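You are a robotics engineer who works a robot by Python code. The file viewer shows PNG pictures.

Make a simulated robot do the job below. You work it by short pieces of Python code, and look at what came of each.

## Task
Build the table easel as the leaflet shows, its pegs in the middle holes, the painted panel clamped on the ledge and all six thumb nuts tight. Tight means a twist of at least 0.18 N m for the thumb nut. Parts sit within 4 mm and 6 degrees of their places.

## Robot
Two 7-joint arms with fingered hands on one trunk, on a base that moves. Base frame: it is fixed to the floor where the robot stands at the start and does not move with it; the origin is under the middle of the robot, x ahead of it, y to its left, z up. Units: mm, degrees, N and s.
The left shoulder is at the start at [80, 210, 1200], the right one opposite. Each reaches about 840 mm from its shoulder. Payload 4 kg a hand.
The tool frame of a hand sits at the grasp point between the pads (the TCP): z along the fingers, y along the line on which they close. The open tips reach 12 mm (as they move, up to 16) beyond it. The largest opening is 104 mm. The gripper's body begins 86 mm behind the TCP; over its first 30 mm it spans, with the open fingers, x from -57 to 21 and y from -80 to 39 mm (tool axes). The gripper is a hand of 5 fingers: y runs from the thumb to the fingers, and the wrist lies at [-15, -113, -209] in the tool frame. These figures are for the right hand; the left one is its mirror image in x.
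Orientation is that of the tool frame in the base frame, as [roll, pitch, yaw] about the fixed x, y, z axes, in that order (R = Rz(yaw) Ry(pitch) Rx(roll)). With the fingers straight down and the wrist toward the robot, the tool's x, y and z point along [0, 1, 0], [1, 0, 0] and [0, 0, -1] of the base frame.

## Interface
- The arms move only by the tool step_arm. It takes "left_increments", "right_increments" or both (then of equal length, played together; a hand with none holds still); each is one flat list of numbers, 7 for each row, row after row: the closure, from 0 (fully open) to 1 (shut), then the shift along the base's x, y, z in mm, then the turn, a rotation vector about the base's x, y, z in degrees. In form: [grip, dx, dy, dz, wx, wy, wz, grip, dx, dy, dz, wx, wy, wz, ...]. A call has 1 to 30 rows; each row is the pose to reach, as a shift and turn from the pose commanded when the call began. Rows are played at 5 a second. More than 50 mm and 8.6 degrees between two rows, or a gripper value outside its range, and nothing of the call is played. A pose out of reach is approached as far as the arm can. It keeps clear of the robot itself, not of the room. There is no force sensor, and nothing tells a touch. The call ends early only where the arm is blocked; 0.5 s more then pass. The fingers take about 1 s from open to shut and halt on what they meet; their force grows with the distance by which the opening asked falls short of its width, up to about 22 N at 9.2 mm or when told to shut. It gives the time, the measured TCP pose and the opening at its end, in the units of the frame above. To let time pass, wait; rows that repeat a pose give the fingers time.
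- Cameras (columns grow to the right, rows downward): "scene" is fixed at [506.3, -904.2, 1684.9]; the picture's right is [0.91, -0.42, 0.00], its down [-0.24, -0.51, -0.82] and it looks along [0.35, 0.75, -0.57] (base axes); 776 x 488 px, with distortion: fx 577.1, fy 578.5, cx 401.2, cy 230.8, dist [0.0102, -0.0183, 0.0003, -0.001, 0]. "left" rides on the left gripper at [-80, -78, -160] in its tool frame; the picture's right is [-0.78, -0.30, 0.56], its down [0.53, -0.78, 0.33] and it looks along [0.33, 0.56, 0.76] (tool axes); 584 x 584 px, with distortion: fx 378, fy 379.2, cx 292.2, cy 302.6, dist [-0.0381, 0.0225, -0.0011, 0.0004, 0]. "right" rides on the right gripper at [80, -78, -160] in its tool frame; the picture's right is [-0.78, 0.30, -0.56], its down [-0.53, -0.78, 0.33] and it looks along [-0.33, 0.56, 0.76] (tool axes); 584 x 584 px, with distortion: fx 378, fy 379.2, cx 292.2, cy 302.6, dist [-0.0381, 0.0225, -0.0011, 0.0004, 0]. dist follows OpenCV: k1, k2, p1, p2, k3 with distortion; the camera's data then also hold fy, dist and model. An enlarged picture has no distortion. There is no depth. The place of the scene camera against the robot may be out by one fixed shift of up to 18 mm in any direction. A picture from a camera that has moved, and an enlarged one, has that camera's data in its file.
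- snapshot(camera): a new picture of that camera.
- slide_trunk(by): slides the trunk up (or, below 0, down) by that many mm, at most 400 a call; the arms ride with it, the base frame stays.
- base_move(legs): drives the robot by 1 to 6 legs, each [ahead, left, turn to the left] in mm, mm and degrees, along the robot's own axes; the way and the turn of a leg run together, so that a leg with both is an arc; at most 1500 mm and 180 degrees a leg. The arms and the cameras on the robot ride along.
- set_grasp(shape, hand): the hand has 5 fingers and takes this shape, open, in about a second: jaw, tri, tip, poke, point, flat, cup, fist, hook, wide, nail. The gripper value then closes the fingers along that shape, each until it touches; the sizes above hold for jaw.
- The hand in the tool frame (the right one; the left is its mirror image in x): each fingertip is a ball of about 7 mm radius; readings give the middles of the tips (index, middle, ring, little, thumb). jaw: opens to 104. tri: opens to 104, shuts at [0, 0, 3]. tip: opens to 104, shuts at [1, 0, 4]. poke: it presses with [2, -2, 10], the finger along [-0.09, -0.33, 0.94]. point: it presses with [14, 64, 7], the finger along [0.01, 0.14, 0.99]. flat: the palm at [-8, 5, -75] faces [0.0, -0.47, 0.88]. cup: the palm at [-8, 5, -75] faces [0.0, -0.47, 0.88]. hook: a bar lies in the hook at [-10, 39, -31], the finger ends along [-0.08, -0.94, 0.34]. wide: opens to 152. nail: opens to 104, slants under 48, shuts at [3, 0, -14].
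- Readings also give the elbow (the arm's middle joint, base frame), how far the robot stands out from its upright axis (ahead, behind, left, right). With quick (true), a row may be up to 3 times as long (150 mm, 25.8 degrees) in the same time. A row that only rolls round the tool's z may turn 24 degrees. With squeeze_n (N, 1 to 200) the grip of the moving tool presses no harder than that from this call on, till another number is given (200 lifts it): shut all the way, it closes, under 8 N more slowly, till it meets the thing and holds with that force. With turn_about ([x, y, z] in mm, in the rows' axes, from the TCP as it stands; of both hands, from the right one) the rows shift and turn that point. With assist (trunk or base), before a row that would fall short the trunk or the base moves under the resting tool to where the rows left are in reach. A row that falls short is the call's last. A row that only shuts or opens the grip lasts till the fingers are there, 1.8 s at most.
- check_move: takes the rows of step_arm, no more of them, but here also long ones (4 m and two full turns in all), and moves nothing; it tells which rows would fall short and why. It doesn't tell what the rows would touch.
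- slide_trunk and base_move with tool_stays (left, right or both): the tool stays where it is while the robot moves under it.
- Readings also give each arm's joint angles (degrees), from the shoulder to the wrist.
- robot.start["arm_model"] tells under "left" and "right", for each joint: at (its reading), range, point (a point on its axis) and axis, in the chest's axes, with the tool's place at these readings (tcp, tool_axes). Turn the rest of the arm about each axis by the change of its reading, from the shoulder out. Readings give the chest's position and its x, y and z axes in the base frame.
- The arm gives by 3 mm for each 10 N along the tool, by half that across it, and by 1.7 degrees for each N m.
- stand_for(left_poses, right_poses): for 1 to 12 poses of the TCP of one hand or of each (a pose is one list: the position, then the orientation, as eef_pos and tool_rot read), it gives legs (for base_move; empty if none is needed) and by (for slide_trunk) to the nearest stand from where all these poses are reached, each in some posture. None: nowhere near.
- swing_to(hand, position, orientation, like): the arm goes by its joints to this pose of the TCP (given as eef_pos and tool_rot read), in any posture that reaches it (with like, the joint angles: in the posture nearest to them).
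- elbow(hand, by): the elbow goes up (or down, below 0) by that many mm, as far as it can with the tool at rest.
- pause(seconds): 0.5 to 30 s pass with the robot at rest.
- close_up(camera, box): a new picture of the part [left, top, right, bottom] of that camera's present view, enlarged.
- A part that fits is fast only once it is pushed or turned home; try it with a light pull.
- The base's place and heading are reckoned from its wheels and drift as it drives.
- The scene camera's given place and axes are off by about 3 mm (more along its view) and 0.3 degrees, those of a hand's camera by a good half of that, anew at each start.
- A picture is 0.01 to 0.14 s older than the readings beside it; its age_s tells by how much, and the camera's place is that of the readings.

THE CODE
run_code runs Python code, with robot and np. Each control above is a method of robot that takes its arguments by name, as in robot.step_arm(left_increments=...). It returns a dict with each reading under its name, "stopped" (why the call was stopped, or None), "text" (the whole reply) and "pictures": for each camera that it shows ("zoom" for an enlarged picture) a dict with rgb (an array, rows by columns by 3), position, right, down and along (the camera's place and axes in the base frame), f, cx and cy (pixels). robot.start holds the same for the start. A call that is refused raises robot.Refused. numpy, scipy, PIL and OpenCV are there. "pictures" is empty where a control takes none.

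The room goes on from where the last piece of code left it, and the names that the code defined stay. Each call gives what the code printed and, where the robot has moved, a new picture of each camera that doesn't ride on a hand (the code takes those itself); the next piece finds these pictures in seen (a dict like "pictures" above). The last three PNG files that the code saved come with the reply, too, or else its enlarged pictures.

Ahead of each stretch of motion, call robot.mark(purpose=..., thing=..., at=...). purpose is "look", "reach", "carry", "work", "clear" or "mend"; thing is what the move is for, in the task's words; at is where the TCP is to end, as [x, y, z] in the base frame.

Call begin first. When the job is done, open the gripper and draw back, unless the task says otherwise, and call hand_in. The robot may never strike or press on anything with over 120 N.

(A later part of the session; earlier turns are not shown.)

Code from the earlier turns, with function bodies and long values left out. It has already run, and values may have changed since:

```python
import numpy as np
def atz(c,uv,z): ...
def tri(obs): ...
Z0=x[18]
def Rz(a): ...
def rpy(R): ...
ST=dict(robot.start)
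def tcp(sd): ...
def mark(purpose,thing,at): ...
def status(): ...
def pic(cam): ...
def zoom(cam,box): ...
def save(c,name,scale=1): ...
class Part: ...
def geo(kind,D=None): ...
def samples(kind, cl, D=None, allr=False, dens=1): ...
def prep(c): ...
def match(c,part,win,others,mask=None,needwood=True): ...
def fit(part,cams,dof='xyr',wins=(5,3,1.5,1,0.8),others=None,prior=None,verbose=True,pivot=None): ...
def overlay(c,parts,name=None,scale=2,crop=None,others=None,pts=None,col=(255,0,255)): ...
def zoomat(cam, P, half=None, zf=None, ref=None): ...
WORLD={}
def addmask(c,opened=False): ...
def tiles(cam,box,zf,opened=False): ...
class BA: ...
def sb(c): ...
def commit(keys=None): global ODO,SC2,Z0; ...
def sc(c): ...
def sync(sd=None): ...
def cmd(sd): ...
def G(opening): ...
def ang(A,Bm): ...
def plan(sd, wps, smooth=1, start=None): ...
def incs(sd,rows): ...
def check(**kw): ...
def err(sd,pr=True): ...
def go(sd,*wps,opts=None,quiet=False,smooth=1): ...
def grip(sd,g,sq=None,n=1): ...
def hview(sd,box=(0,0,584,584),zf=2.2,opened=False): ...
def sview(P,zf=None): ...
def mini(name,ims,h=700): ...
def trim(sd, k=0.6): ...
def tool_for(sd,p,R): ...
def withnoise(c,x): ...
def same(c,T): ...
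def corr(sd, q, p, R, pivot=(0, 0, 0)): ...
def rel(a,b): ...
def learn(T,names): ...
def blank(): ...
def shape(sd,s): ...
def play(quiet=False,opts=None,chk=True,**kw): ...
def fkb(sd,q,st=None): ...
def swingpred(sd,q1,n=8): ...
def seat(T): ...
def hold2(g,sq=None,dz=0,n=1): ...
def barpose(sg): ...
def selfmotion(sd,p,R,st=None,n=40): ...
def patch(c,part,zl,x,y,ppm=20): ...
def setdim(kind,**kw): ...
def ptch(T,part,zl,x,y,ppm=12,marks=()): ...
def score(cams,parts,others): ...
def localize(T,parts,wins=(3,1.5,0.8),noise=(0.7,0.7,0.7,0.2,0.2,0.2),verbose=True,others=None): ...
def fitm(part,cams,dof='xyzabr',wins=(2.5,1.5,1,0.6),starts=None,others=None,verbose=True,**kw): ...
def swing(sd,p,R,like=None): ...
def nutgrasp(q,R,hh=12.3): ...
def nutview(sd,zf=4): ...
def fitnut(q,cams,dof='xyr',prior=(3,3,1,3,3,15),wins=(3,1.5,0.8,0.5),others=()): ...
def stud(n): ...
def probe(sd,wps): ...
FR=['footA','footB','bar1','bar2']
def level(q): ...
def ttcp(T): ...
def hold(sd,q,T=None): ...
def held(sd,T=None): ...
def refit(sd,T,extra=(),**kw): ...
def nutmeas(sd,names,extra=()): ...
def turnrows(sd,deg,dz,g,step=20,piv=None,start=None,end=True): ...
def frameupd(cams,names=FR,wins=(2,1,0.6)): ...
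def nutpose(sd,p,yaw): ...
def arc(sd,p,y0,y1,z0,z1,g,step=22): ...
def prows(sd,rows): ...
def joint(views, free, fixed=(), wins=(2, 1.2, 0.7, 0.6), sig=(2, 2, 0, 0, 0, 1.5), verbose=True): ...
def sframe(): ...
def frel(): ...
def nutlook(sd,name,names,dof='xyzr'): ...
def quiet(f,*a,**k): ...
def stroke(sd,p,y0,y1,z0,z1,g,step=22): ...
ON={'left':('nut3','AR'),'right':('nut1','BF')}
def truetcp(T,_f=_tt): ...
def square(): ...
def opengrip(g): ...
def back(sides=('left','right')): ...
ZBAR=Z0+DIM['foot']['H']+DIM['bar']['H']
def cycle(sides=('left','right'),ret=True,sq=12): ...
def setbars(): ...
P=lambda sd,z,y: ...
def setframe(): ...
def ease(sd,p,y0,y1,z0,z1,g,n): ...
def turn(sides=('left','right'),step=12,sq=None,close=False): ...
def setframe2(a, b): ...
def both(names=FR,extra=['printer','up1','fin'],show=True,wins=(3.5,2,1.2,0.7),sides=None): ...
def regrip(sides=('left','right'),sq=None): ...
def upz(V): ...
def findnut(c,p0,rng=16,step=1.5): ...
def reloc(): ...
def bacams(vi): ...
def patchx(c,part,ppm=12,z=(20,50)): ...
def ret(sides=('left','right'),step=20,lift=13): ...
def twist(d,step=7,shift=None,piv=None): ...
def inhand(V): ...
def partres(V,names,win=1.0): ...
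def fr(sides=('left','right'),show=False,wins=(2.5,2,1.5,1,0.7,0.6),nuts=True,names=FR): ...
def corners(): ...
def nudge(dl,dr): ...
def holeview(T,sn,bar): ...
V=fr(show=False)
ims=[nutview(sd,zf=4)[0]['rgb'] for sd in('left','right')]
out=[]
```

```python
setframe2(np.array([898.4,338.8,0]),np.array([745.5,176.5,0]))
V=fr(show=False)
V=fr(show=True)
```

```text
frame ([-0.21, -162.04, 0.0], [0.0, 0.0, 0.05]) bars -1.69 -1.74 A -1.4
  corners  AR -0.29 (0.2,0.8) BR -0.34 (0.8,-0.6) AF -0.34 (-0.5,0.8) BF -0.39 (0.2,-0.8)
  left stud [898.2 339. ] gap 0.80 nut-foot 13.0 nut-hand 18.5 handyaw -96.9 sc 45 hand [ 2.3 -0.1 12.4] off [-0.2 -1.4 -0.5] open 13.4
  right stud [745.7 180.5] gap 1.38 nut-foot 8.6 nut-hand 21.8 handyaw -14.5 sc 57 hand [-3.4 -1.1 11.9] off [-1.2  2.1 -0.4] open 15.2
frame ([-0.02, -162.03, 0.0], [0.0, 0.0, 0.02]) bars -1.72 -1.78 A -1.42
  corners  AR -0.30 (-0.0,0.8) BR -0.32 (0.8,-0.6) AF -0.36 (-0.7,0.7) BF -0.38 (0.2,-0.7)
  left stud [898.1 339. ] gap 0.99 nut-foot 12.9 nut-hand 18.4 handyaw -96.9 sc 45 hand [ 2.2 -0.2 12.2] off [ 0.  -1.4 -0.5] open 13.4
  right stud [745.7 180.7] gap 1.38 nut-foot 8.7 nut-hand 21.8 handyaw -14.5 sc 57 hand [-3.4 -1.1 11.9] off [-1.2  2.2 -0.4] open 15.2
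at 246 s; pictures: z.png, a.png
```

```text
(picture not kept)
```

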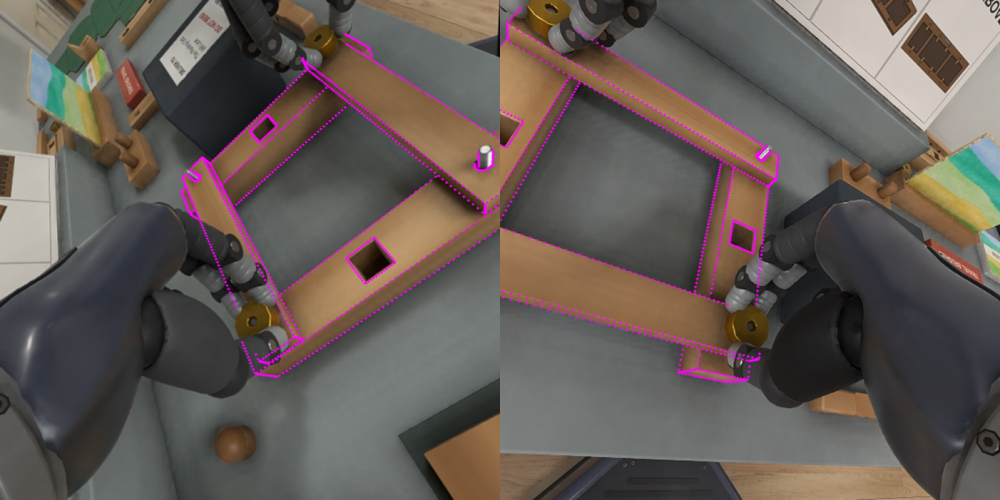

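```python
for T in V: seat(T)
twist({'left':-10,'right':-11},step=5.5)
V=fr(show=False,wins=(4,3,2,1.5,1,0.7,0.6))
V=fr(show=False)
for sd in('left','right'): print(sd,np.round(ST[sd+'_fingertips'],1).tolist())
ims=[nutview(sd,zf=4)[0]['rgb'] for sd in('left','right')]
mini('a.png',ims,500)
```

```text
seat left [ 0.  -1.4 -0.5] [-0.2  0.   0.1]
seat right [-1.2  2.2 -0.4] [ 0.2 -0.4  0.5]
frame ([2.84, -160.63, 0.0], [0.0, 0.0, -1.36]) bars -0.74 -0.79 A -1.91
  corners  AR 1.17 (0.8,-1.3) BR 2.53 (0.3,-3.1) AF 1.12 (-1.1,-2.5) BF 2.48 (-1.4,-0.8)
  left stud [894.3 333.7] gap 1.12 nut-foot 8.9 nut-hand 23.2 handyaw -106.3 sc 10 hand [ 0.5  1.9 10. ] off [-1.3 -3.8 -2. ] open 13.3
  right stud [743.6 179.8] gap 0.06 nut-foot 3.3 nut-hand 26.0 handyaw -26.0 sc 0 hand [-3.6 -2.4 14.4] off [-0.  -2.   1.2] open 10.4
frame ([5.48, -160.87, 0.0], [0.0, 0.0, -2.86]) bars -0.45 1.01 A -1.91
  corners  AR 1.46 (-0.3,3.8) BR 4.31 (0.8,-0.2) AF 2.92 (-0.4,-3.0) BF 5.78 (-2.9,0.3)
  left stud [891.5 331.8] gap -0.02 nut-foot 6.8 nut-hand 21.3 handyaw -106.4 sc 10 hand [-3.7  6.7 11.6] off [ 1.  -2.1 -1.7] open 13.3
  right stud [743.5 179.5] gap 0.06 nut-foot 4.8 nut-hand 26.1 handyaw -26.1 sc 0 hand [-0.6 -2.1 15.8] off [-1.7 -4.8  2.6] open 10.4
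left [[-9.3, 9.6, 3.3], [9.9, 16.7, 4.7], [25.2, -4.7, -65.8], [36.5, -6.3, -71.7], [0.8, -13.6, 2.8]]
right [[8.2, 8.1, 2.7], [-10.0, -7.8, -6.1], [-25.3, -4.2, -65.0], [-36.9, -6.1, -70.3], [12.5, 1.0, -4.4]]
at 247 s; pictures: scene, z.png, a.png
```

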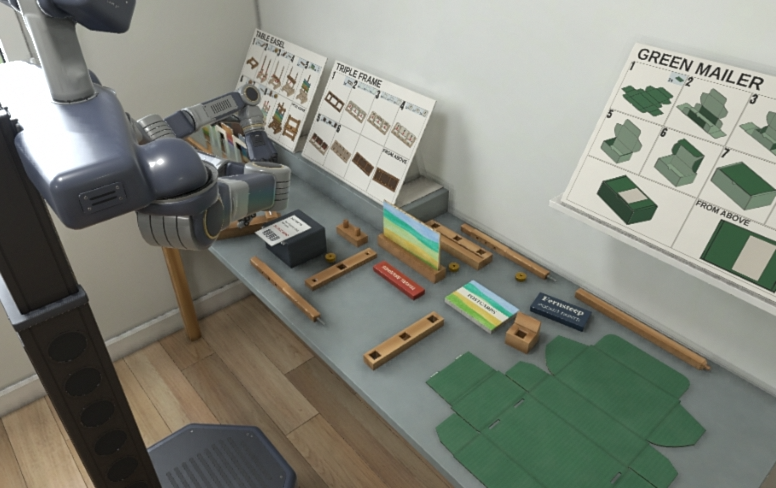

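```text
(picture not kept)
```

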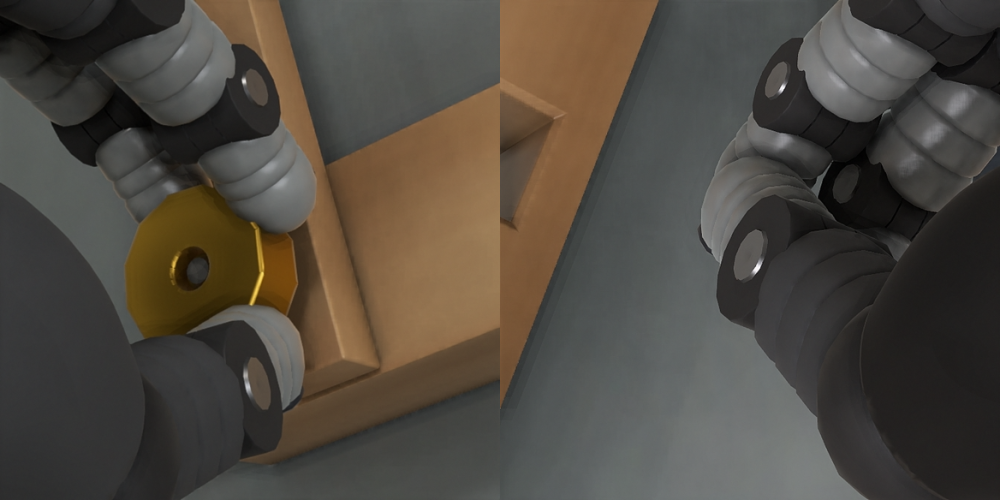

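```python
mini('a.png',[pic('left')['rgb'],pic('right')['rgb']],750)
save(zoom('scene',(190,170,330,270)),'s.png',1)
status()
```

```text
left [897.5 339.6 854.1] rot [  -0.1   -0.5 -106.3] open 13.3 tri q [45, 64, -54, 39, 79, -107, -117] elb [646.0, 379.0, 1058.0]
right [750.8 180.3 853.2] rot [ -0.1  -0.3 -26.1] open 10.4 tri q [-39, 69, -86, 59, 39, -104, 123] elb [706.0, -79.0, 1090.0]
stand [ 393.2  -32.1    0.1 1199.5] t 246.9
at 247 s; pictures: a.png, s.png
```

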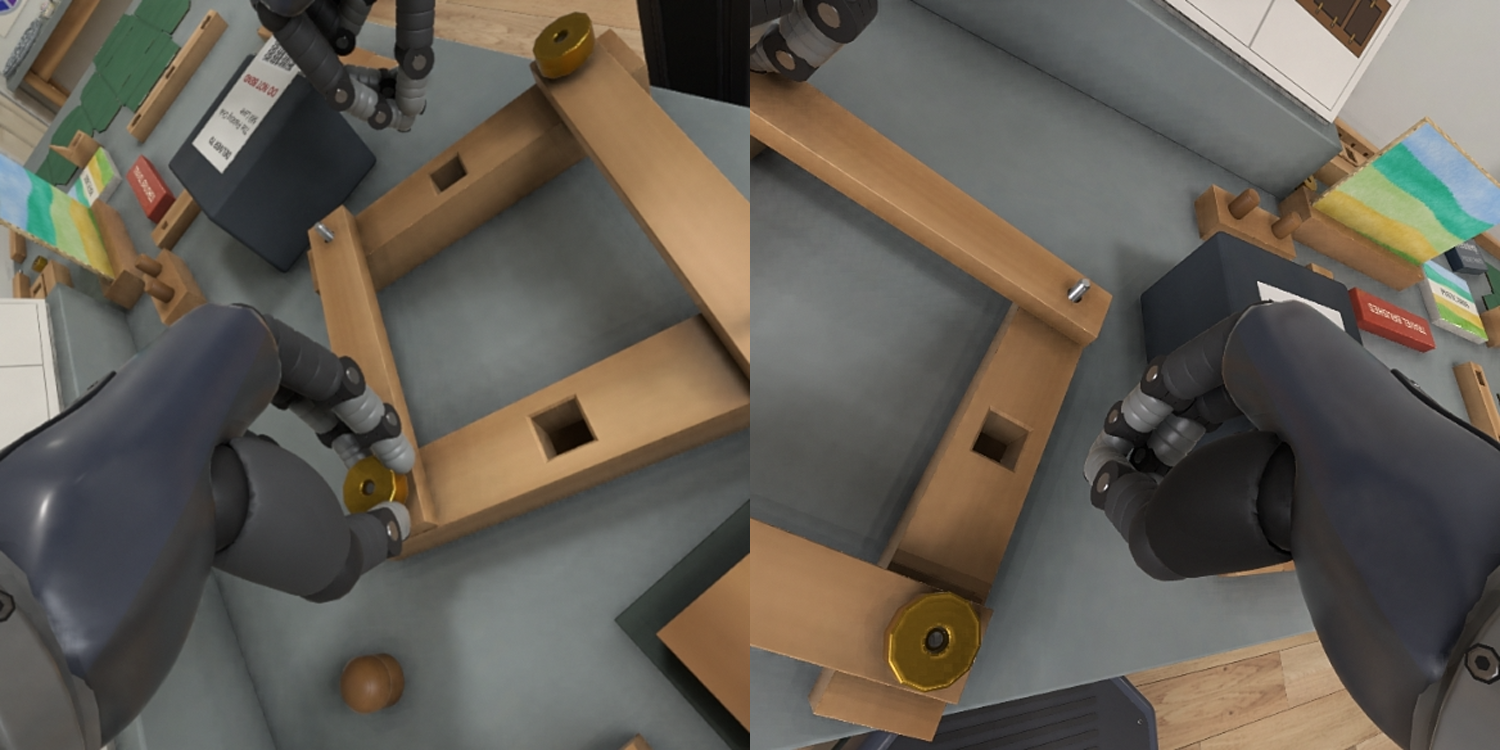

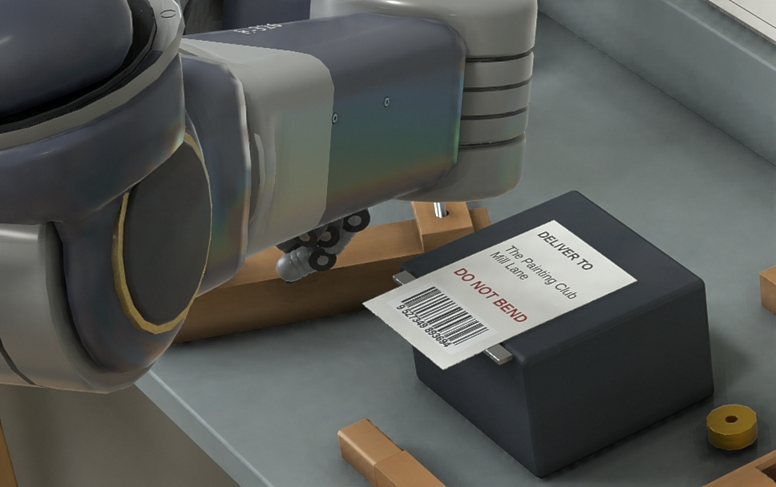

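```python
def setframeA(a,yw,sp=162.0):
    A=np.r_[a[:2],Z0]-Rz(yw)@[74.2,0,0]
    WORLD['footA']=Part('footA','foot',A,yw); WORLD['footB']=Part('footB','foot',A+Rz(yw)@[0,-sp,0],yw); quiet(setbars)
cr=pic('right'); pn=atz(cr,np.array([(936-750)/750*584,639/750*584]),ZBAR+14.5); print(pn)
pl,Rl=tcp('left'); a=pl+Rl@[4,0,12.5]; print(a)
d=a[:2]-pn[:2]; yw=np.degrees(np.arctan2(d[1],d[0])-np.arctan2(162,148.4)); print(np.linalg.norm(d),yw)
setframeA(a,yw)
V=fr(show=False,nuts=False,wins=(4,3,2,1.5,1,0.7,0.6))
V=fr(show=True,nuts=False)
for sn in('AR','AF','BR','BF'): print(sn,stud(sn).round(1))
```

```text
[[700.4 245.3 855.7]]
[901.4 338.4 841.6]
Traceback (most recent call last):
  File "code121", line 7, in <module>
    d=a[:2]-pn[:2]; yw=np.degrees(np.arctan2(d[1],d[0])-np.arctan2(162,148.4)); print(np.linalg.norm(d),yw)
      ~~~~~^~~~~~~
ValueError: operands could not be broadcast together with shapes (2,) (1,3)
at 247 s; pictures: none, as the robot has not moved
```

```python
pn=pn[0]
d=a[:2]-pn[:2]; yw=np.degrees(np.arctan2(d[1],d[0])-np.arctan2(162,148.4)); print(np.linalg.norm(d),yw)
setframeA(a,yw)
V=fr(show=False,nuts=False,wins=(4,3,2,1.5,1,0.7,0.6))
V=fr(show=True,nuts=False)
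for sn in('AR','AF','BR','BF'): print(sn,stud(sn).round(1))
for sd,T in zip(('left','right'),V):
    n,sn=ON[sd]; sp=stud(sn); sp[2]=ZBAR+1; z=[addmask(same(zoomat(sd,[sp+[0,0,8]],zf=4),T))]
    q=quiet(fitnut,Part(n,'nut',sp),z,'xyzr',prior=(1,1,1,1,1,15),wins=(2,1,0.6)); print(sd,q.p.round(1),round(score(z,[q],[])),'nut-foot %.1f'%((q.yaw()-WORLD['foot'+sn[0]].yaw())%30)); WORLD[n]=q
```

```text
221.51825019032157 -22.659603044578827
frame ([-0.87, -160.35, 0.0], [0.0, 0.0, -0.11]) bars -23.04 -23.48 A -22.73
  corners  AR -0.30 (-0.6,1.0) BR -0.20 (-0.6,1.1) AF -0.75 (-1.0,-0.1) BF -0.64 (0.3,-0.2)
frame ([-1.83, -160.42, 0.0], [0.0, 0.0, -0.09]) bars -22.54 -23.67 A -22.69
  corners  AR 0.15 (1.1,-0.5) BR 0.24 (-1.0,0.5) AF -0.99 (-1.6,-1.9) BF -0.89 (-0.6,-2.0)
AR [901.5 338.4 854.8]
AF [764.6 395.7 854.8]
BR [837.9 191.  854.8]
BF [701.1 248.5 854.8]
left [902.1 338.2 842.1] 11 nut-foot 13.3
right [700.4 247.4 844.5] 41 nut-foot 17.5
at 247 s; pictures: z.png, a.png
```

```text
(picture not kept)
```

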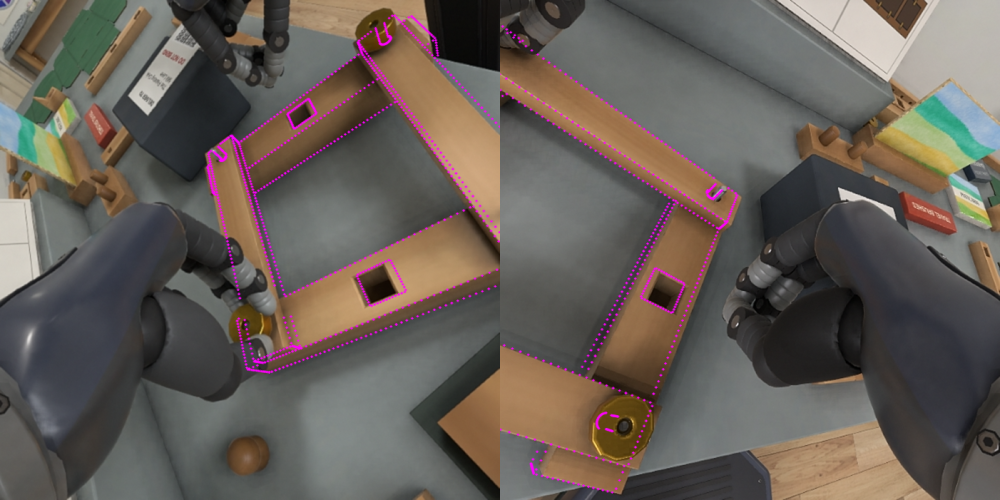

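```python
cl=pic('left'); cr=pic('right'); k=584/750
L=lambda x,y:(cl,np.array([x*k,y*k])); Rr=lambda x,y:(cr,np.array([(x-750)*k,y*k]))
print('nutBF top',tri([L(562,37),Rr(936,639)]))
print('stud BR top',tri([L(320,228),Rr(1085,283)]))
print('mortB',tri([L(448,174),Rr(1001,441)]))
T=V[0]; p,R=tcp('left'); z=nutview('left'); best_=None
for dx in(0,3,6):
  for dy in(-3,0,3):
    for dz in(6,9,12):
        q0=Part('nut3','nut',p+R@[dx,dy,dz]); q=quiet(fitnut,q0,z,'xyzr',prior=(3,3,3,1,1,15),wins=(2,1,0.6)); s_=score(z,[q],[])
        if best_ is None or s_>best_[0]: best_=(s_,q)
s_,q=best_; print(round(s_),q.p.round(1),q.yaw(),((q.p-p)@R).round(1))
mini('a.png',[overlay(z[0],[q],scale=1)],600)
print('picture frame corner',atz(cl,np.array([614*k,620*k]),Z0+12),atz(cl,np.array([749*k,500*k]),Z0+12))
```

```text
nutBF top (array([699.9, 243.3, 848.2]), [0.2, 0.2])
stud BR top (array([842.2, 183.7, 845.9]), [1.1, 1.1])
mortB (array([770.4, 213.8, 821.8]), [0.2, 0.2])
49 [905.  339.4 842. ] 13.403531541667554 [ 7.2 -2.  12.2]
picture frame corner [[874.1 423.9 812. ]] [[813.5 423.8 812. ]]
at 247 s; pictures: a.png
```

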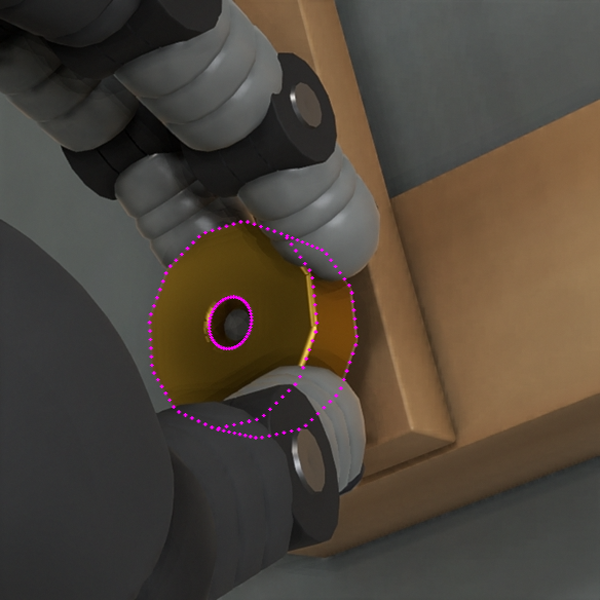

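```python
st_=[WORLD[n] for n in('printer','pegblock','peg1','peg2','fin','holder','panel','up1')]
mini('a.png',[overlay(cl,st_,scale=1.5),overlay(cr,st_,scale=1.5)],876)
print(cl['position'],cr['position'],cl.get('age_s'),cr.get('age_s'))
print(ST['text'])
```

```text
[ 842.   439.6 1014.3] [ 714.6  285.3 1014.2] 0.085 0.087
t: 246.9
left_eef_pos: [755.7, 578.3, 854.1]
left_tool_rot: [179.7, -0.3, 0.3]
left_opening: 13.3
left_shape: tri
left_fingertips: [[-9.3, 9.6, 3.3], [9.9, 16.7, 4.7], [25.2, -4.7, -65.8], [36.5, -6.3, -71.7], [0.8, -13.6, 2.8]]
left_joint angles: [45.4, 63.7, -53.9, 38.8, 79.3, -107.3, -116.6]
left_elbow: [503.2, 543.6, 1057.6]
right_eef_pos: [660.7, 383.7, 853.2]
right_tool_rot: [179.7, 0.0, 80.5]
right_opening: 10.4
right_shape: tri
right_fingertips: [[8.2, 8.1, 2.7], [-10.0, -7.8, -6.1], [-25.3, -4.2, -65.0], [-36.9, -6.1, -70.3], [12.5, 1.0, -4.4]]
right_joint angles: [-39.3, 69.4, -85.6, 59.0, 39.0, -104.4, 123.0]
right_elbow: [691.8, 122.2, 1090.5]
left joints allow a turn about the tool's z of: [60.0, -150.0]
right joints allow a turn about the tool's z of: [50.0, -110.0]
trunk travel left (down, up): [-575.0, 265.0]
robot x, y, heading: [378.8, 77.9, 16.7]
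stands out: [598.0, 270.0, 527.0, 299.0]
chest position: [381.7, 81.6, 1199.5]
chest axes: [[0.9571, 0.2896, -0.0029], [-0.2896, 0.9571, -0.0019], [0.0022, 0.0026, 1.0]]
at 247 s; pictures: a.png
```

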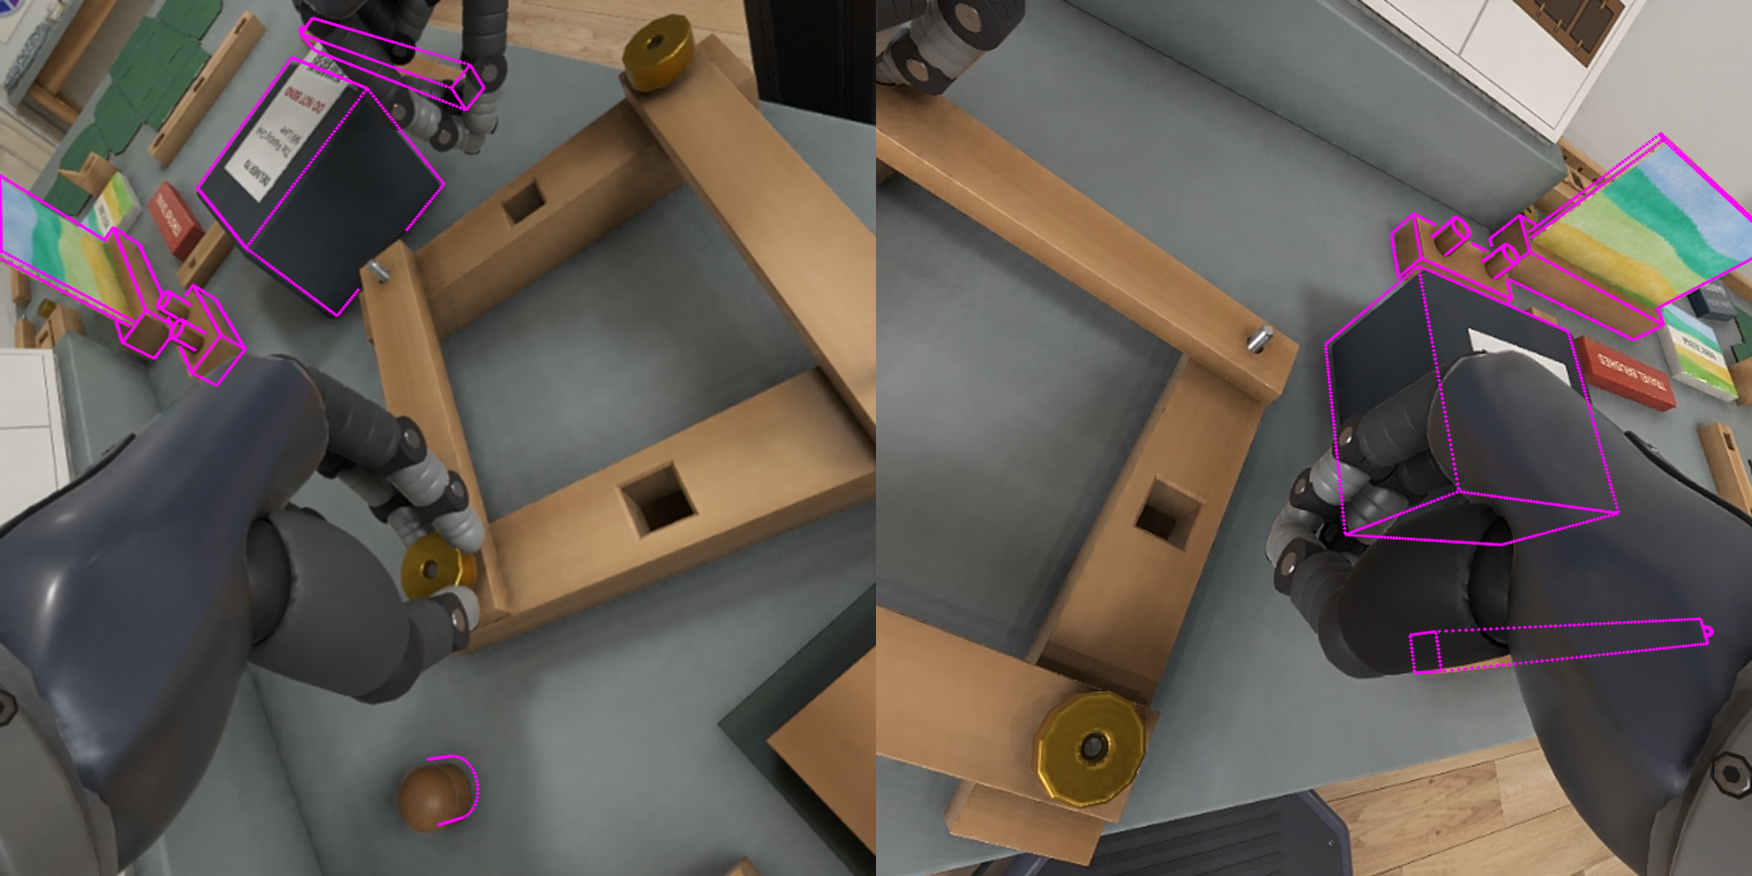

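```python
TL=hview('left'); TR=hview('right')
for nm,T in(('L',TL),('R',TR)):
    for n in('footB','bar1','footA','bar2'):
        best_=None
        for du in(-6,-3,0,3,6):
            for dv in(-6,-3,0,3):
                q=WORLD[n].copy(); q.p=q.p+[du,dv,0]
                try:
                    q=fit(q,T,'xyr',(3,1.5,0.8),[],verbose=False); s_=score(T,[q],[])
                except Exception as e: continue
                if best_ is None or s_>best_[0]: best_=(s_,q)
        s_,q=best_; q2=fit(q,T,'xyzabr',(1.5,1,0.7),[],verbose=False)
        print(nm,n,round(s_),q.p.round(1),round(q.yaw(),2),'| 6dof',round(score(T,[q2],[])),q2.p.round(1),np.round(rpy(q2.R),2))
blank()
```

```text
L footB 184 [773.5 221.7 800. ] -23.22 | 6dof 273 [773.3 220.  798.5] [ -0.1  -0.1 -23. ]
L bar1 249 [873.5 265.4 829.8] -23.07 | 6dof 274 [873.6 264.  828.5] [ -0.2  -0.3 -23.1]
L footA 260 [837.  367.6 800. ] -22.68 | 6dof 279 [837.  367.3 798.9] [  0.1   0.1 -22.7]
L bar2 82 [737.4 324.6 829.8] -23.32 | 6dof 113 [737.1 323.8 828.8] [ -0.1  -1.6 -23.3]
R footB 355 [768.9 216.2 800. ] -22.76 | 6dof 400 [768.6 216.6 800.8] [  0.1   0.  -22.8]
R bar1 234 [869.4 260.1 829.8] -22.86 | 6dof 254 [869.3 260.2 830.1] [  0.3  -0.7 -22.6]
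no match footA
R footA 5 [850.4 380.  800. ] -33.66 | 6dof 4 [848.1 380.9 798.9] [  4.5  -5.1 -34.9]
R bar2 30 [731.9 318.9 829.8] -23.59 | 6dof 34 [731.9 319.5 833.5] [  1.7  -0.8 -23.2]
at 247 s; pictures: z.png
```

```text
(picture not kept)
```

```python
r=robot.snapshot(camera='left'); print({k:v for k,v in r.items() if k not in('pictures','text')}); print(r['text'][:400])
st_=[WORLD[n] for n in('printer','pegblock','peg1','peg2','holder','panel')]
for T in(TL,TR):
    c=T[0]; sd=c['cam']; print(sd,'cam in tool',((c['rawp']-c['tp'])@c['tR']).round(1), 'ttcp',ttcp(T)[0].round(1),'cmd',cmd(sd)[0].round(1),'fk',np.round(fkb(sd,np.array(ST[sd+'_joint angles']))[0],1))
    try:
        T2=localize(T,st_,noise=(3,3,3,0.5,0.5,0.5)); print(ttcp(T2)[0].round(1))
    except Exception as e:
        T2=localize(T,['printer','pegblock','peg1','peg2','holder','panel'],noise=(3,3,3,0.5,0.5,0.5)); print(ttcp(T2)[0].round(1))
blank()
```

```text
{'stopped': None, 'taken': ''}
taken
left cam in tool [ -79.8  -78.3 -159.6] ttcp [898.2 341.4 853.5] cmd [895.9 339.5 854.4] fk [893.1 335.2 858.1]
  loc jump 371 444
loc left [-2.58, 2.6, 0.96, -0.23, -0.05, -0.05] {'printer': (169, 0.36), 'pegblock': (144, 0.11), 'peg1': (70, 0.15), 'peg2': (65, 0.1), 'holder': (161, 0.18), 'panel': (108, 0.77)}
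[894.7 339.1 852.8]
right cam in tool [  77.   -79.1 -162.7] ttcp [747.2 178.3 855.7] cmd [747.3 184.  854.5] fk [746.8 175.4 856.1]
loc right [3.84, 0.01, 1.76, -0.07, -0.18, 0.11] {'printer': (197, 0.05), 'pegblock': (218, 0.06), 'peg1': (91, 0.09), 'peg2': (103, 0.2), 'holder': (171, 0.17), 'panel': (115, 0.25)}
[748.7 181.2 854.3]
at 247 s; pictures: z.png
```

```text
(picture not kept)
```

```python
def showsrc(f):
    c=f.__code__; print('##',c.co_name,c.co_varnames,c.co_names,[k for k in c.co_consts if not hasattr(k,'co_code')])
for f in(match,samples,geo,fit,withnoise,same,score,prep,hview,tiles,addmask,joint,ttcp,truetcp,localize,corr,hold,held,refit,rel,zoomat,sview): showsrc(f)
m=match(TR[1],WORLD['footB'],2,[])
print(type(m),[ (type(x),getattr(x,'shape',None)) for x in m] if m is not None else None)
print(TR[0].keys(),len(TR))
print([a for a in dir(Part) if not a.startswith('__')])
blank()
```

```text
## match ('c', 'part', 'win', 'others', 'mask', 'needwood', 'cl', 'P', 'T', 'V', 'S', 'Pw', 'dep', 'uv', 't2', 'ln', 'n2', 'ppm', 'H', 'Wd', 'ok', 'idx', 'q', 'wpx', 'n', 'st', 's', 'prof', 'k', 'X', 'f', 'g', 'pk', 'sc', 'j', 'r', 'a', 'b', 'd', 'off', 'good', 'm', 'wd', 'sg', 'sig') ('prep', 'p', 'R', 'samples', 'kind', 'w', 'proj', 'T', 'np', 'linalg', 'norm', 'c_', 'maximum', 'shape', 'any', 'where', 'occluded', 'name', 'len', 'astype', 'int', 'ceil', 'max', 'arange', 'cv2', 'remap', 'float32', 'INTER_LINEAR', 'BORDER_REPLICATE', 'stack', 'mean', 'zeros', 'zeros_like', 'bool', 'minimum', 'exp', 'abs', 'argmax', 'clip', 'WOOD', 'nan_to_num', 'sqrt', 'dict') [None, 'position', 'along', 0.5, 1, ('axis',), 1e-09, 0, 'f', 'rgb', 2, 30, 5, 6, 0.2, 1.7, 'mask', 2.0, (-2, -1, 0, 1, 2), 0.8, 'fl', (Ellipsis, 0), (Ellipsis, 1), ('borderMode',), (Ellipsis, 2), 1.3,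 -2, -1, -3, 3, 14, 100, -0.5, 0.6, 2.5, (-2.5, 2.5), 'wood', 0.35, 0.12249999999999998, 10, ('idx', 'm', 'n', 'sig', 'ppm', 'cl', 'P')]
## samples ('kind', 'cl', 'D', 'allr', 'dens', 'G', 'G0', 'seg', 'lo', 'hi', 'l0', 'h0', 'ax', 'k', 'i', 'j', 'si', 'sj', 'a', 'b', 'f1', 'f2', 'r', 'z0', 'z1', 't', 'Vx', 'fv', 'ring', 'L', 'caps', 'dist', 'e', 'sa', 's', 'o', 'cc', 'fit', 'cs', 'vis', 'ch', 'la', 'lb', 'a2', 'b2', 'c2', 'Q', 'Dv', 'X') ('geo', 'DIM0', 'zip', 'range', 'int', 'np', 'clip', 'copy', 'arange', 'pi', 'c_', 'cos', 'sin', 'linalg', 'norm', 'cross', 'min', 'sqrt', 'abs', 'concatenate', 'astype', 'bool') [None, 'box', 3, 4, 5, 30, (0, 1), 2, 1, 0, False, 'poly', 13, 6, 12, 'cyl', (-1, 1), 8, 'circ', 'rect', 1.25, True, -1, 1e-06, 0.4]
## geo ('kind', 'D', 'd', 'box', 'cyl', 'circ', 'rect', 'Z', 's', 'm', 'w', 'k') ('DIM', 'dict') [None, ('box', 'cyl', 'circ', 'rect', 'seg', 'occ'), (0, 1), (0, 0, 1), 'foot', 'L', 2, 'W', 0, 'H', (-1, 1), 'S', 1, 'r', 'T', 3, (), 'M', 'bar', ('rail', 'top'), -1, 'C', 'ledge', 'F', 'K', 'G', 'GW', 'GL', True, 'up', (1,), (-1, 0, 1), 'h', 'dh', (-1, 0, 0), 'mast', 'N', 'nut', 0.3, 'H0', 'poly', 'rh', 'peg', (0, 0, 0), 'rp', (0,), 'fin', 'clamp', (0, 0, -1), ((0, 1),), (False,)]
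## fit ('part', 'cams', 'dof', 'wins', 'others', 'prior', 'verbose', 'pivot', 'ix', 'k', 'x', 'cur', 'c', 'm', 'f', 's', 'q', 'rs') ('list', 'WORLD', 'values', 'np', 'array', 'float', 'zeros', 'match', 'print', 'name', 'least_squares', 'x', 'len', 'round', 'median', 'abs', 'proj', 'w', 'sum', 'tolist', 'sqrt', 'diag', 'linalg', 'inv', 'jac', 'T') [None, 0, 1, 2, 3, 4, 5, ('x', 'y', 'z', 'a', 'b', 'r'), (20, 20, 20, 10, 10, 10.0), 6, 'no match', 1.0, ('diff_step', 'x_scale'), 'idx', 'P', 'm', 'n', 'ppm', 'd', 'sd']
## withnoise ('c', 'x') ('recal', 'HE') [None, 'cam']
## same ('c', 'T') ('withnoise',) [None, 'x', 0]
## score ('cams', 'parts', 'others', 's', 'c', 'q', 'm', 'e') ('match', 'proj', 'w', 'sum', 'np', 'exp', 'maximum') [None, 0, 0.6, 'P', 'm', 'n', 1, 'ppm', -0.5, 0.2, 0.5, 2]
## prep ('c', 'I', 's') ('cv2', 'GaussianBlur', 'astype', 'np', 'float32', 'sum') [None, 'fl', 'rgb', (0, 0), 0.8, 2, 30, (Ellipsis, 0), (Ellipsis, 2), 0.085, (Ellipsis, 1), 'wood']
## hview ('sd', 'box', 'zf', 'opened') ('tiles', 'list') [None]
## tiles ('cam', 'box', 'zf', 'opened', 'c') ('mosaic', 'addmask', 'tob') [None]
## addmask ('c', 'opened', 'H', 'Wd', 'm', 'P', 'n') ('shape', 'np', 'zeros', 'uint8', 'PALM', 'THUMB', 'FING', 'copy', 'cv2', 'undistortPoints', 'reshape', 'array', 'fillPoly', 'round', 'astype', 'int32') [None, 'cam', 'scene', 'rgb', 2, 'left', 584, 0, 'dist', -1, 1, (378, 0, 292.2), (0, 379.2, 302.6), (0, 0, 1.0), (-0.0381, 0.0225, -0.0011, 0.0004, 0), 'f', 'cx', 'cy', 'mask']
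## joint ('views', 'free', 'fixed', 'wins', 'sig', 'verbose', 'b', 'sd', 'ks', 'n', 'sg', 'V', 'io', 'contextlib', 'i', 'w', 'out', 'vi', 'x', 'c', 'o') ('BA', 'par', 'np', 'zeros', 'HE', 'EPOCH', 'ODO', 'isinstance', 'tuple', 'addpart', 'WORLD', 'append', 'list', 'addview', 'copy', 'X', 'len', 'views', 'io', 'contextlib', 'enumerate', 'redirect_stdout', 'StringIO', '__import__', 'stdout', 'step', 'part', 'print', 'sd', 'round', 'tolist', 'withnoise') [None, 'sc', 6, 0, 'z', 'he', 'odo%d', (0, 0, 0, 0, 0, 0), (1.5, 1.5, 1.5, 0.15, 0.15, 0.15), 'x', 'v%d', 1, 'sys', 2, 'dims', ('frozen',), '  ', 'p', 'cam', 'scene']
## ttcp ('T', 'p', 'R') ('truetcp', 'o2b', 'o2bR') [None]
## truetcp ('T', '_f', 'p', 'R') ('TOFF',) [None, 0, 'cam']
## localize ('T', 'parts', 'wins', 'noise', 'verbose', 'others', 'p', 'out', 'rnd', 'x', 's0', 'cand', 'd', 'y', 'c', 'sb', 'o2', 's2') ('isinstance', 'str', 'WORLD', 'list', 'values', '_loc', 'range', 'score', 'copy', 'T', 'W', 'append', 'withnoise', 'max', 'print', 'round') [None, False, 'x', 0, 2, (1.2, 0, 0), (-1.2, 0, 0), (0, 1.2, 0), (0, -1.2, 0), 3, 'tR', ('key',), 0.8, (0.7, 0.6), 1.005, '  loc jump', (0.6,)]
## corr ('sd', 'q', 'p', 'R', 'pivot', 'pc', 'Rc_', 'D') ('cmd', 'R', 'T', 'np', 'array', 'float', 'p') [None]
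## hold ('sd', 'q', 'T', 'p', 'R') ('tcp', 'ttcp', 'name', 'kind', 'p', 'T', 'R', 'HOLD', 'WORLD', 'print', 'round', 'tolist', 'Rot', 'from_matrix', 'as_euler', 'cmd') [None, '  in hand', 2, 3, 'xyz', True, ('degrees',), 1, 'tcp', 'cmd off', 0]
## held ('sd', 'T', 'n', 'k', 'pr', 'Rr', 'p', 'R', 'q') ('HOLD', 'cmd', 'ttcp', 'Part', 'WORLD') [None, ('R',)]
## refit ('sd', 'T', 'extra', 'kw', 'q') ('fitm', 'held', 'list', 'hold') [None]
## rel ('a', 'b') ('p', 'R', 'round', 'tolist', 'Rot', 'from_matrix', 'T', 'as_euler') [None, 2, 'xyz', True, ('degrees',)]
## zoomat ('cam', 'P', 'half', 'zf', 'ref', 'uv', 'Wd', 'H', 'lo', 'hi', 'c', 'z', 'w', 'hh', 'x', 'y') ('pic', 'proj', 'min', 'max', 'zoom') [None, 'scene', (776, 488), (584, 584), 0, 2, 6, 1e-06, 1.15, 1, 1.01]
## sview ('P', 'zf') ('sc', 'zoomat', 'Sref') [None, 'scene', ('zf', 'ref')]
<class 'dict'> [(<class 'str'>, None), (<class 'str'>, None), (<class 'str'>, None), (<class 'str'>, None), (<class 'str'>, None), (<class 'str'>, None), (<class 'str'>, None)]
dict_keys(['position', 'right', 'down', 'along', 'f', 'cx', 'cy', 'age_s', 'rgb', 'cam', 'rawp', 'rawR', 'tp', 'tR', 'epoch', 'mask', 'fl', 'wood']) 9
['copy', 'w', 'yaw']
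at 247 s; pictures: z.png
```

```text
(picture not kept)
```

```python
import dis,io
def flat(f):
    out=[];line=None
    for i in dis.get_instructions(f):
        if i.starts_line and getattr(i,'line_number',i.starts_line)!=line: line=getattr(i,'line_number',i.starts_line); out.append('\n')
        if i.opname in('RESUME','PRECALL','CACHE','PUSH_NULL','COPY_FREE_VARS','MAKE_CELL','POP_TOP','COPY','SWAP','EXTENDED_ARG'): continue
        a=i.argrepr.replace('NULL + ','').replace(' + NULL','').replace('NULL|self + ','').replace(' + NULL|self','')
        if 'code object' in a: a='<code>'
        op={'BINARY_SUBSCR':'[]','CALL':'call%d'%(i.arg or 0),'RETURN_VALUE':'ret','BUILD_TUPLE':'tup%d'%(i.arg or 0),'BUILD_SLICE':'slice','BUILD_LIST':'list%d'%(i.arg or 0)}.get(i.opname)
        out.append(op or (('='+a) if i.opname.startswith('STORE') else ('.'+a) if i.opname in('LOAD_ATTR','LOAD_METHOD') else a or i.opname.lower()))
    print('##',f.__name__,' '.join(out))
    for k in f.__code__.co_consts:
        if hasattr(k,'co_code') and not k.co_name.startswith('<'):
            class F: pass
            g=F(); g.__name__=k.co_name; g.__code__=k
            try: flat(g)
            except Exception as e: print(e)
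for f in(match,withnoise,same,score,samples): flat(f)
blank()
```

```text
one None slice 0 tup2 [] tup2 [] =n2 
 c 'f' [] np .maximum|self dep 1 call2 / =ppm c 'rgb' [] .shape None 2 binary_slice unpack_sequence =H =Wd 
 V, dep 30 > & uv None None slice 0 tup2 [] 5 > & uv None None slice 1 tup2 [] 5 > & uv None None slice 0 tup2 [] Wd 6 - < & uv None None slice 1 tup2 [] H 6 - < & ln 0.5 / ppm / 0.2 > & =ok 
 ok np .linalg .norm|self Pw, c 'position' [] - 1 ('axis',) call_kw dep 1.7 * < &= =ok 
 ok .any|self call0 to_bool to L1 None 
 np .where|self ok call1 0 [] =idx idx occluded Pw idx [] c 'position' [] part list1 others get_iter q list0 get_iter to L4 =q q .name part .name bool(!=) to L3 to L2 q list_append to L2 end_for =q + part, S idx [] call5 unary_invert [] =idx 
 'mask' c contains_op to L5 len idx call1 to_bool to L5 idx c 'mask' [] uv idx 1 tup2 [] .astype|self int call1 uv idx 0 tup2 [] .astype|self int call1 tup2 [] unary_invert [] =idx 
 len idx call1 to_bool to L6 None 
 np .maximum|self win ppm idx [] * 2.0 call2 =wpx int np .ceil|self wpx .max|self call0 call1 call1 2 + =n 0.5 =st np .arange|self n unary_negative n st 2 / + st call3 =s 
 0 =prof 
 (-2, -1, 0, 1, 2) get_iter to L8 =k 
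 uv idx None None None slice tup3 [] s None None None slice None tup3 [] n2 idx None None None slice tup3 [] * + k 0.8 * t2 idx None None None slice tup3 [] * + =X 
 prof cv2 .remap|self c 'fl' [] X (Ellipsis, 0) [] .astype|self np .float32 call1 X (Ellipsis, 1) [] .astype|self np .float32 call1 cv2 .INTER_LINEAR cv2 .BORDER_REPLICATE ('borderMode',) call_kw 5 / + =prof to L7 
 end_for 
 np .stack|self prof .mean|self 2 call1 prof (Ellipsis, 0) [] prof (Ellipsis, 2) [] - 1.3 * list2 2 call2 =f 
 np .zeros|self prof .shape None 2 binary_slice call1 =g np .linalg .norm|self f None None slice 2 None slice tup2 [] f None None slice None -2 slice tup2 [] - 2 ('axis',) call_kw g None None slice 1 -1 slice tup2 = 
 np .zeros_like|self g bool call2 =pk g None None slice 2 -2 slice tup2 [] g None None slice 1 -3 slice tup2 [] >= g None None slice 2 -2 slice tup2 [] g None None slice 3 -1 slice tup2 [] > & pk None None slice 2 -2 slice tup2 = 
 np .minimum|self g 14 call2 0.8 ** 1 g 100 / + * pk * np .exp|self -0.5 s None [] wpx None None slice None tup2 [] 0.6 * / 2 ** * call1 * np .abs|self s None [] call1 wpx None None slice None tup2 [] <= * =sc 
 sc .argmax|self 1 call1 =j np .arange|self len idx call1 call1 =r np .clip|self j 2 len s call1 3 - call3 =j 
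 g r j 1 - tup2 [] g r j tup2 [] g r j 1 + tup2 [] =d =b =a s j [] st 0.5 * a d - * a 2 b * - d + 1e-09 - / + =off 
 sc r j tup2 [] 0 > b 2.5 > & =good 
 uv idx [] off None None slice None tup2 [] n2 idx [] * + =m 
 needwood to_bool to L11 part .kind WOOD contains_op to L11 
 np .zeros|self len idx call1 bool call2 =wd 
 (-2.5, 2.5) get_iter to L10 =sg 
 m sg n2 idx [] * + =X np .nan_to_num|self X call1 =X wd c 'wood' [] X None None slice 1 tup2 [] .clip|self 0 H 1 - call2 .astype|self int call1 X None None slice 0 tup2 [] .clip|self 0 Wd 1 - call2 .astype|self int call1 tup2 [] |= =wd to L9 
 end_for 
 good wd &= =good 
 good .any|self call0 to_bool to L12 None 
 np .sqrt|self 0.35 ppm idx [] * 0.5 * 2 ** 0.12249999999999998 + call1 np .maximum|self 1 np .sqrt|self 10 np .maximum|self b 1 call2 / call1 call2 * =sig 
 dict idx good [] m good [] n2 idx [] good [] sig good [] ppm idx [] good [] cl, P idx good [] [] ('idx', 'm', 'n', 'sig', 'ppm', 'cl', 'P') call_kw ret 
 
 =q reraise
## withnoise 
 
 recal c HE c 'cam' [] [] x + call2 ret
## same 
 'x' T 0 [] contains_op to L1 withnoise c, T 0 [] 'x' [] call2 ret c ret
## score 
 
 0 =s 
 cams get_iter to L5 =c 
 parts get_iter to L4 =q 
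 match c, q 0.6 others call4 =m 
 m to_bool to L3 to L2 
 proj c, q .w|self m 'P' [] call1 call2 m 'm' [] - m 'n' [] * .sum|self 1 call1 m 'ppm' [] / =e, s np .exp|self -0.5 e np .maximum|self 0.2 0.5 m 'ppm' [] / call2 / 2 ** * call1 .sum|self call0 += =s to L2 
 end_for to L1 
 end_for 
 s ret
## samples 
 
 geo kind, D call2 =G geo kind DIM0 call2 =G0 list0 =P list0 =T list0 =V list0 =S 
 P S T V dens tup5 <code> make_function closure =seg 
 zip G 'box' [] G0 'box' [] call2 get_iter to L12 unpack_sequence unpack_sequence =lo, hi unpack_sequence =l0, h0 
 range 3 call1 get_iter to L11 =ax 
 range 3 call1 get_iter k list0 get_iter to L5 =k, k ax bool(!=) to L4 to L3 k list_append to L3 end_for =k unpack_sequence =i, j int np .clip|self h0, ax [] l0, ax [] - 4 / 5 30 call3 call1 dens * =n 
 (0, 1) get_iter to L10 =si 
 (0, 1) get_iter to L9 =sj 
 lo .copy|self call0 =a lo, hi tup2 si [] i [] a i = lo, hi tup2 sj [] j [] a j = a .copy|self call0 =b hi, ax [] b ax = 
 cl i [] a i [] - 2 si * 1 - * 0 > =f1 cl j [] a j [] - 2 sj * 1 - * 0 > =f2 
 seg a b n f1 to_bool to L8 f2 False call5 to L7 
 end_for to L6 
 end_for to L2 
 end_for to L1 
 end_for 
 'poly' G contains_op to L19 
 G 'poly' [] unpack_sequence =r =z0 =z1 np .arange|self 13 call1 np .pi * 6 / =t np .c_ r np .cos|self t call1 * r np .sin|self t call1 * 0 t * tup3 [] =Vx 
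 range 12 call1 get_iter k list0 get_iter to L14 =k cl Vx k [] - Vx k [] Vx k 1 + [] + @ 0 > list_append to L13 end_for =fv =k 
 range 12 call1 get_iter to L18 =k 
 seg Vx k [] 0 0 z1 list3 + Vx k 1 + [] 0 0 z1 list3 + 3 dens * fv k [] to_bool to L16 cl 2 [] z1 > False call5 seg Vx k [] 0 0 z0 list3 + Vx k 1 + [] 0 0 z0 list3 + 3 dens * fv k [] to_bool to L17 cl 2 [] z0 < False call5 
 seg Vx k [] 0 0 z0 list3 + Vx k [] 0 0 z1 list3 + 4 dens * fv k [] fv k 1 - [] != False call5 to L15 
 end_for 
 P S T V dens tup5 <code> make_function closure =ring 
 G 'cyl' [] get_iter to L25 unpack_sequence =c =ax =r =L =caps 
 cl c - =v v ax v ax @ * - =v np .linalg .norm|self v call1 =dist v dist / =v np .cross|self ax v call2 =e 
 min r dist / 1 call2 =ca np .sqrt|self 1 ca ca * - call1 =sa 
 (-1, 1) get_iter to L22 =s 
 r ca v * s sa * e * + * =o seg c o + c o + ax L * + 8 dens * dist r 3 * > False call5 to L21 
 end_for 
 caps get_iter to L24 =k 
 c ax L * k * + =cc cl cc - ax @ 2 k * 1 - * 0 > =f 
 ring cc ax r ca f v tup3 <code> make_function closure False call5 to L23 
 end_for to L20 
 end_for 
 G 'circ' [] get_iter to L27 unpack_sequence =c =n =r ring c n r c cl n tup3 <code> make_function closure False call5 to L26 end_for 
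 G 'rect' [] get_iter to L36 unpack_sequence =c =n =a =b =fit 
 c a + b + c a - b + c a - b - c a + b - list4 =cs cl c - n @ 0 > =vis 
 range 4 call1 get_iter to L32 =k, seg cs k [] cs k 1 + 4 % [] fit to_bool to L30 4 to L31 6 dens * vis False call5 to L29 end_for 
 fit to_bool to L33 to L28 
 1.25 =ch np .linalg .norm|self a call1 np .linalg .norm|self b call1 =lb =la a 1 ch la / - * =a2 b 1 ch lb / - * =b2 c n ch * - =c2 
 c2 a2 + b2 + c2 a2 - b2 + c2 a2 - b2 - c2 a2 + b2 - list4 =cs 
 range 4 call1 get_iter to L35 =k 
 seg cs k [] cs k 1 + 4 % [] 6 dens * vis True call5 
 P -1 [] =Q cl Q - =Dv Q Dv ch np .abs|self Dv n @ call1 1e-06 + / None None slice None tup2 [] * + c - =X 
 V -1 [] np .abs|self X a @ call1 la / la 0.4 - < & np .abs|self X b @ call1 lb / lb 0.4 - < & V -1 = to L34 
 end_for to L28 
 end_for 
 np .concatenate|self P call1 np .concatenate|self T call1 np .concatenate|self V call1 .astype|self bool call1 np .concatenate|self S call1 .astype|self bool call1 tup4 ret 
 
 =k reraise 
 
 =k reraise
## seg 
 
 np .arange|self n call1 0.5 + n / =t dens 1 bool(==) to L1 0.04 0.92 t * + to L2 t =t 
 P .append|self a, t None None slice None tup2 [] b, a - * + call1 T .append|self np .tile|self b, a - np .linalg .norm|self b, a - call1 / n 1 tup2 call2 call1 V .append|self np .full|self n, vis call2 call1 S .append|self np .full|self n, sil call2 call1 None
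## ring 
 
 perp ax call1 unpack_sequence =e1, e2 24 dens * =n np .arange|self n call1 2 * np .pi * n / =t np .cos|self t call1 None None slice None tup2 [] e1 * np .sin|self t call1 None None slice None tup2 [] e2 * + =dd 
 P .append|self c, r dd * + call1 T .append|self np .cross|self ax, dd call2 call1 V .append|self visf dd call1 call1 S .append|self np .full|self n, sil call2 call1 None
at 247 s; pictures: z.png
```

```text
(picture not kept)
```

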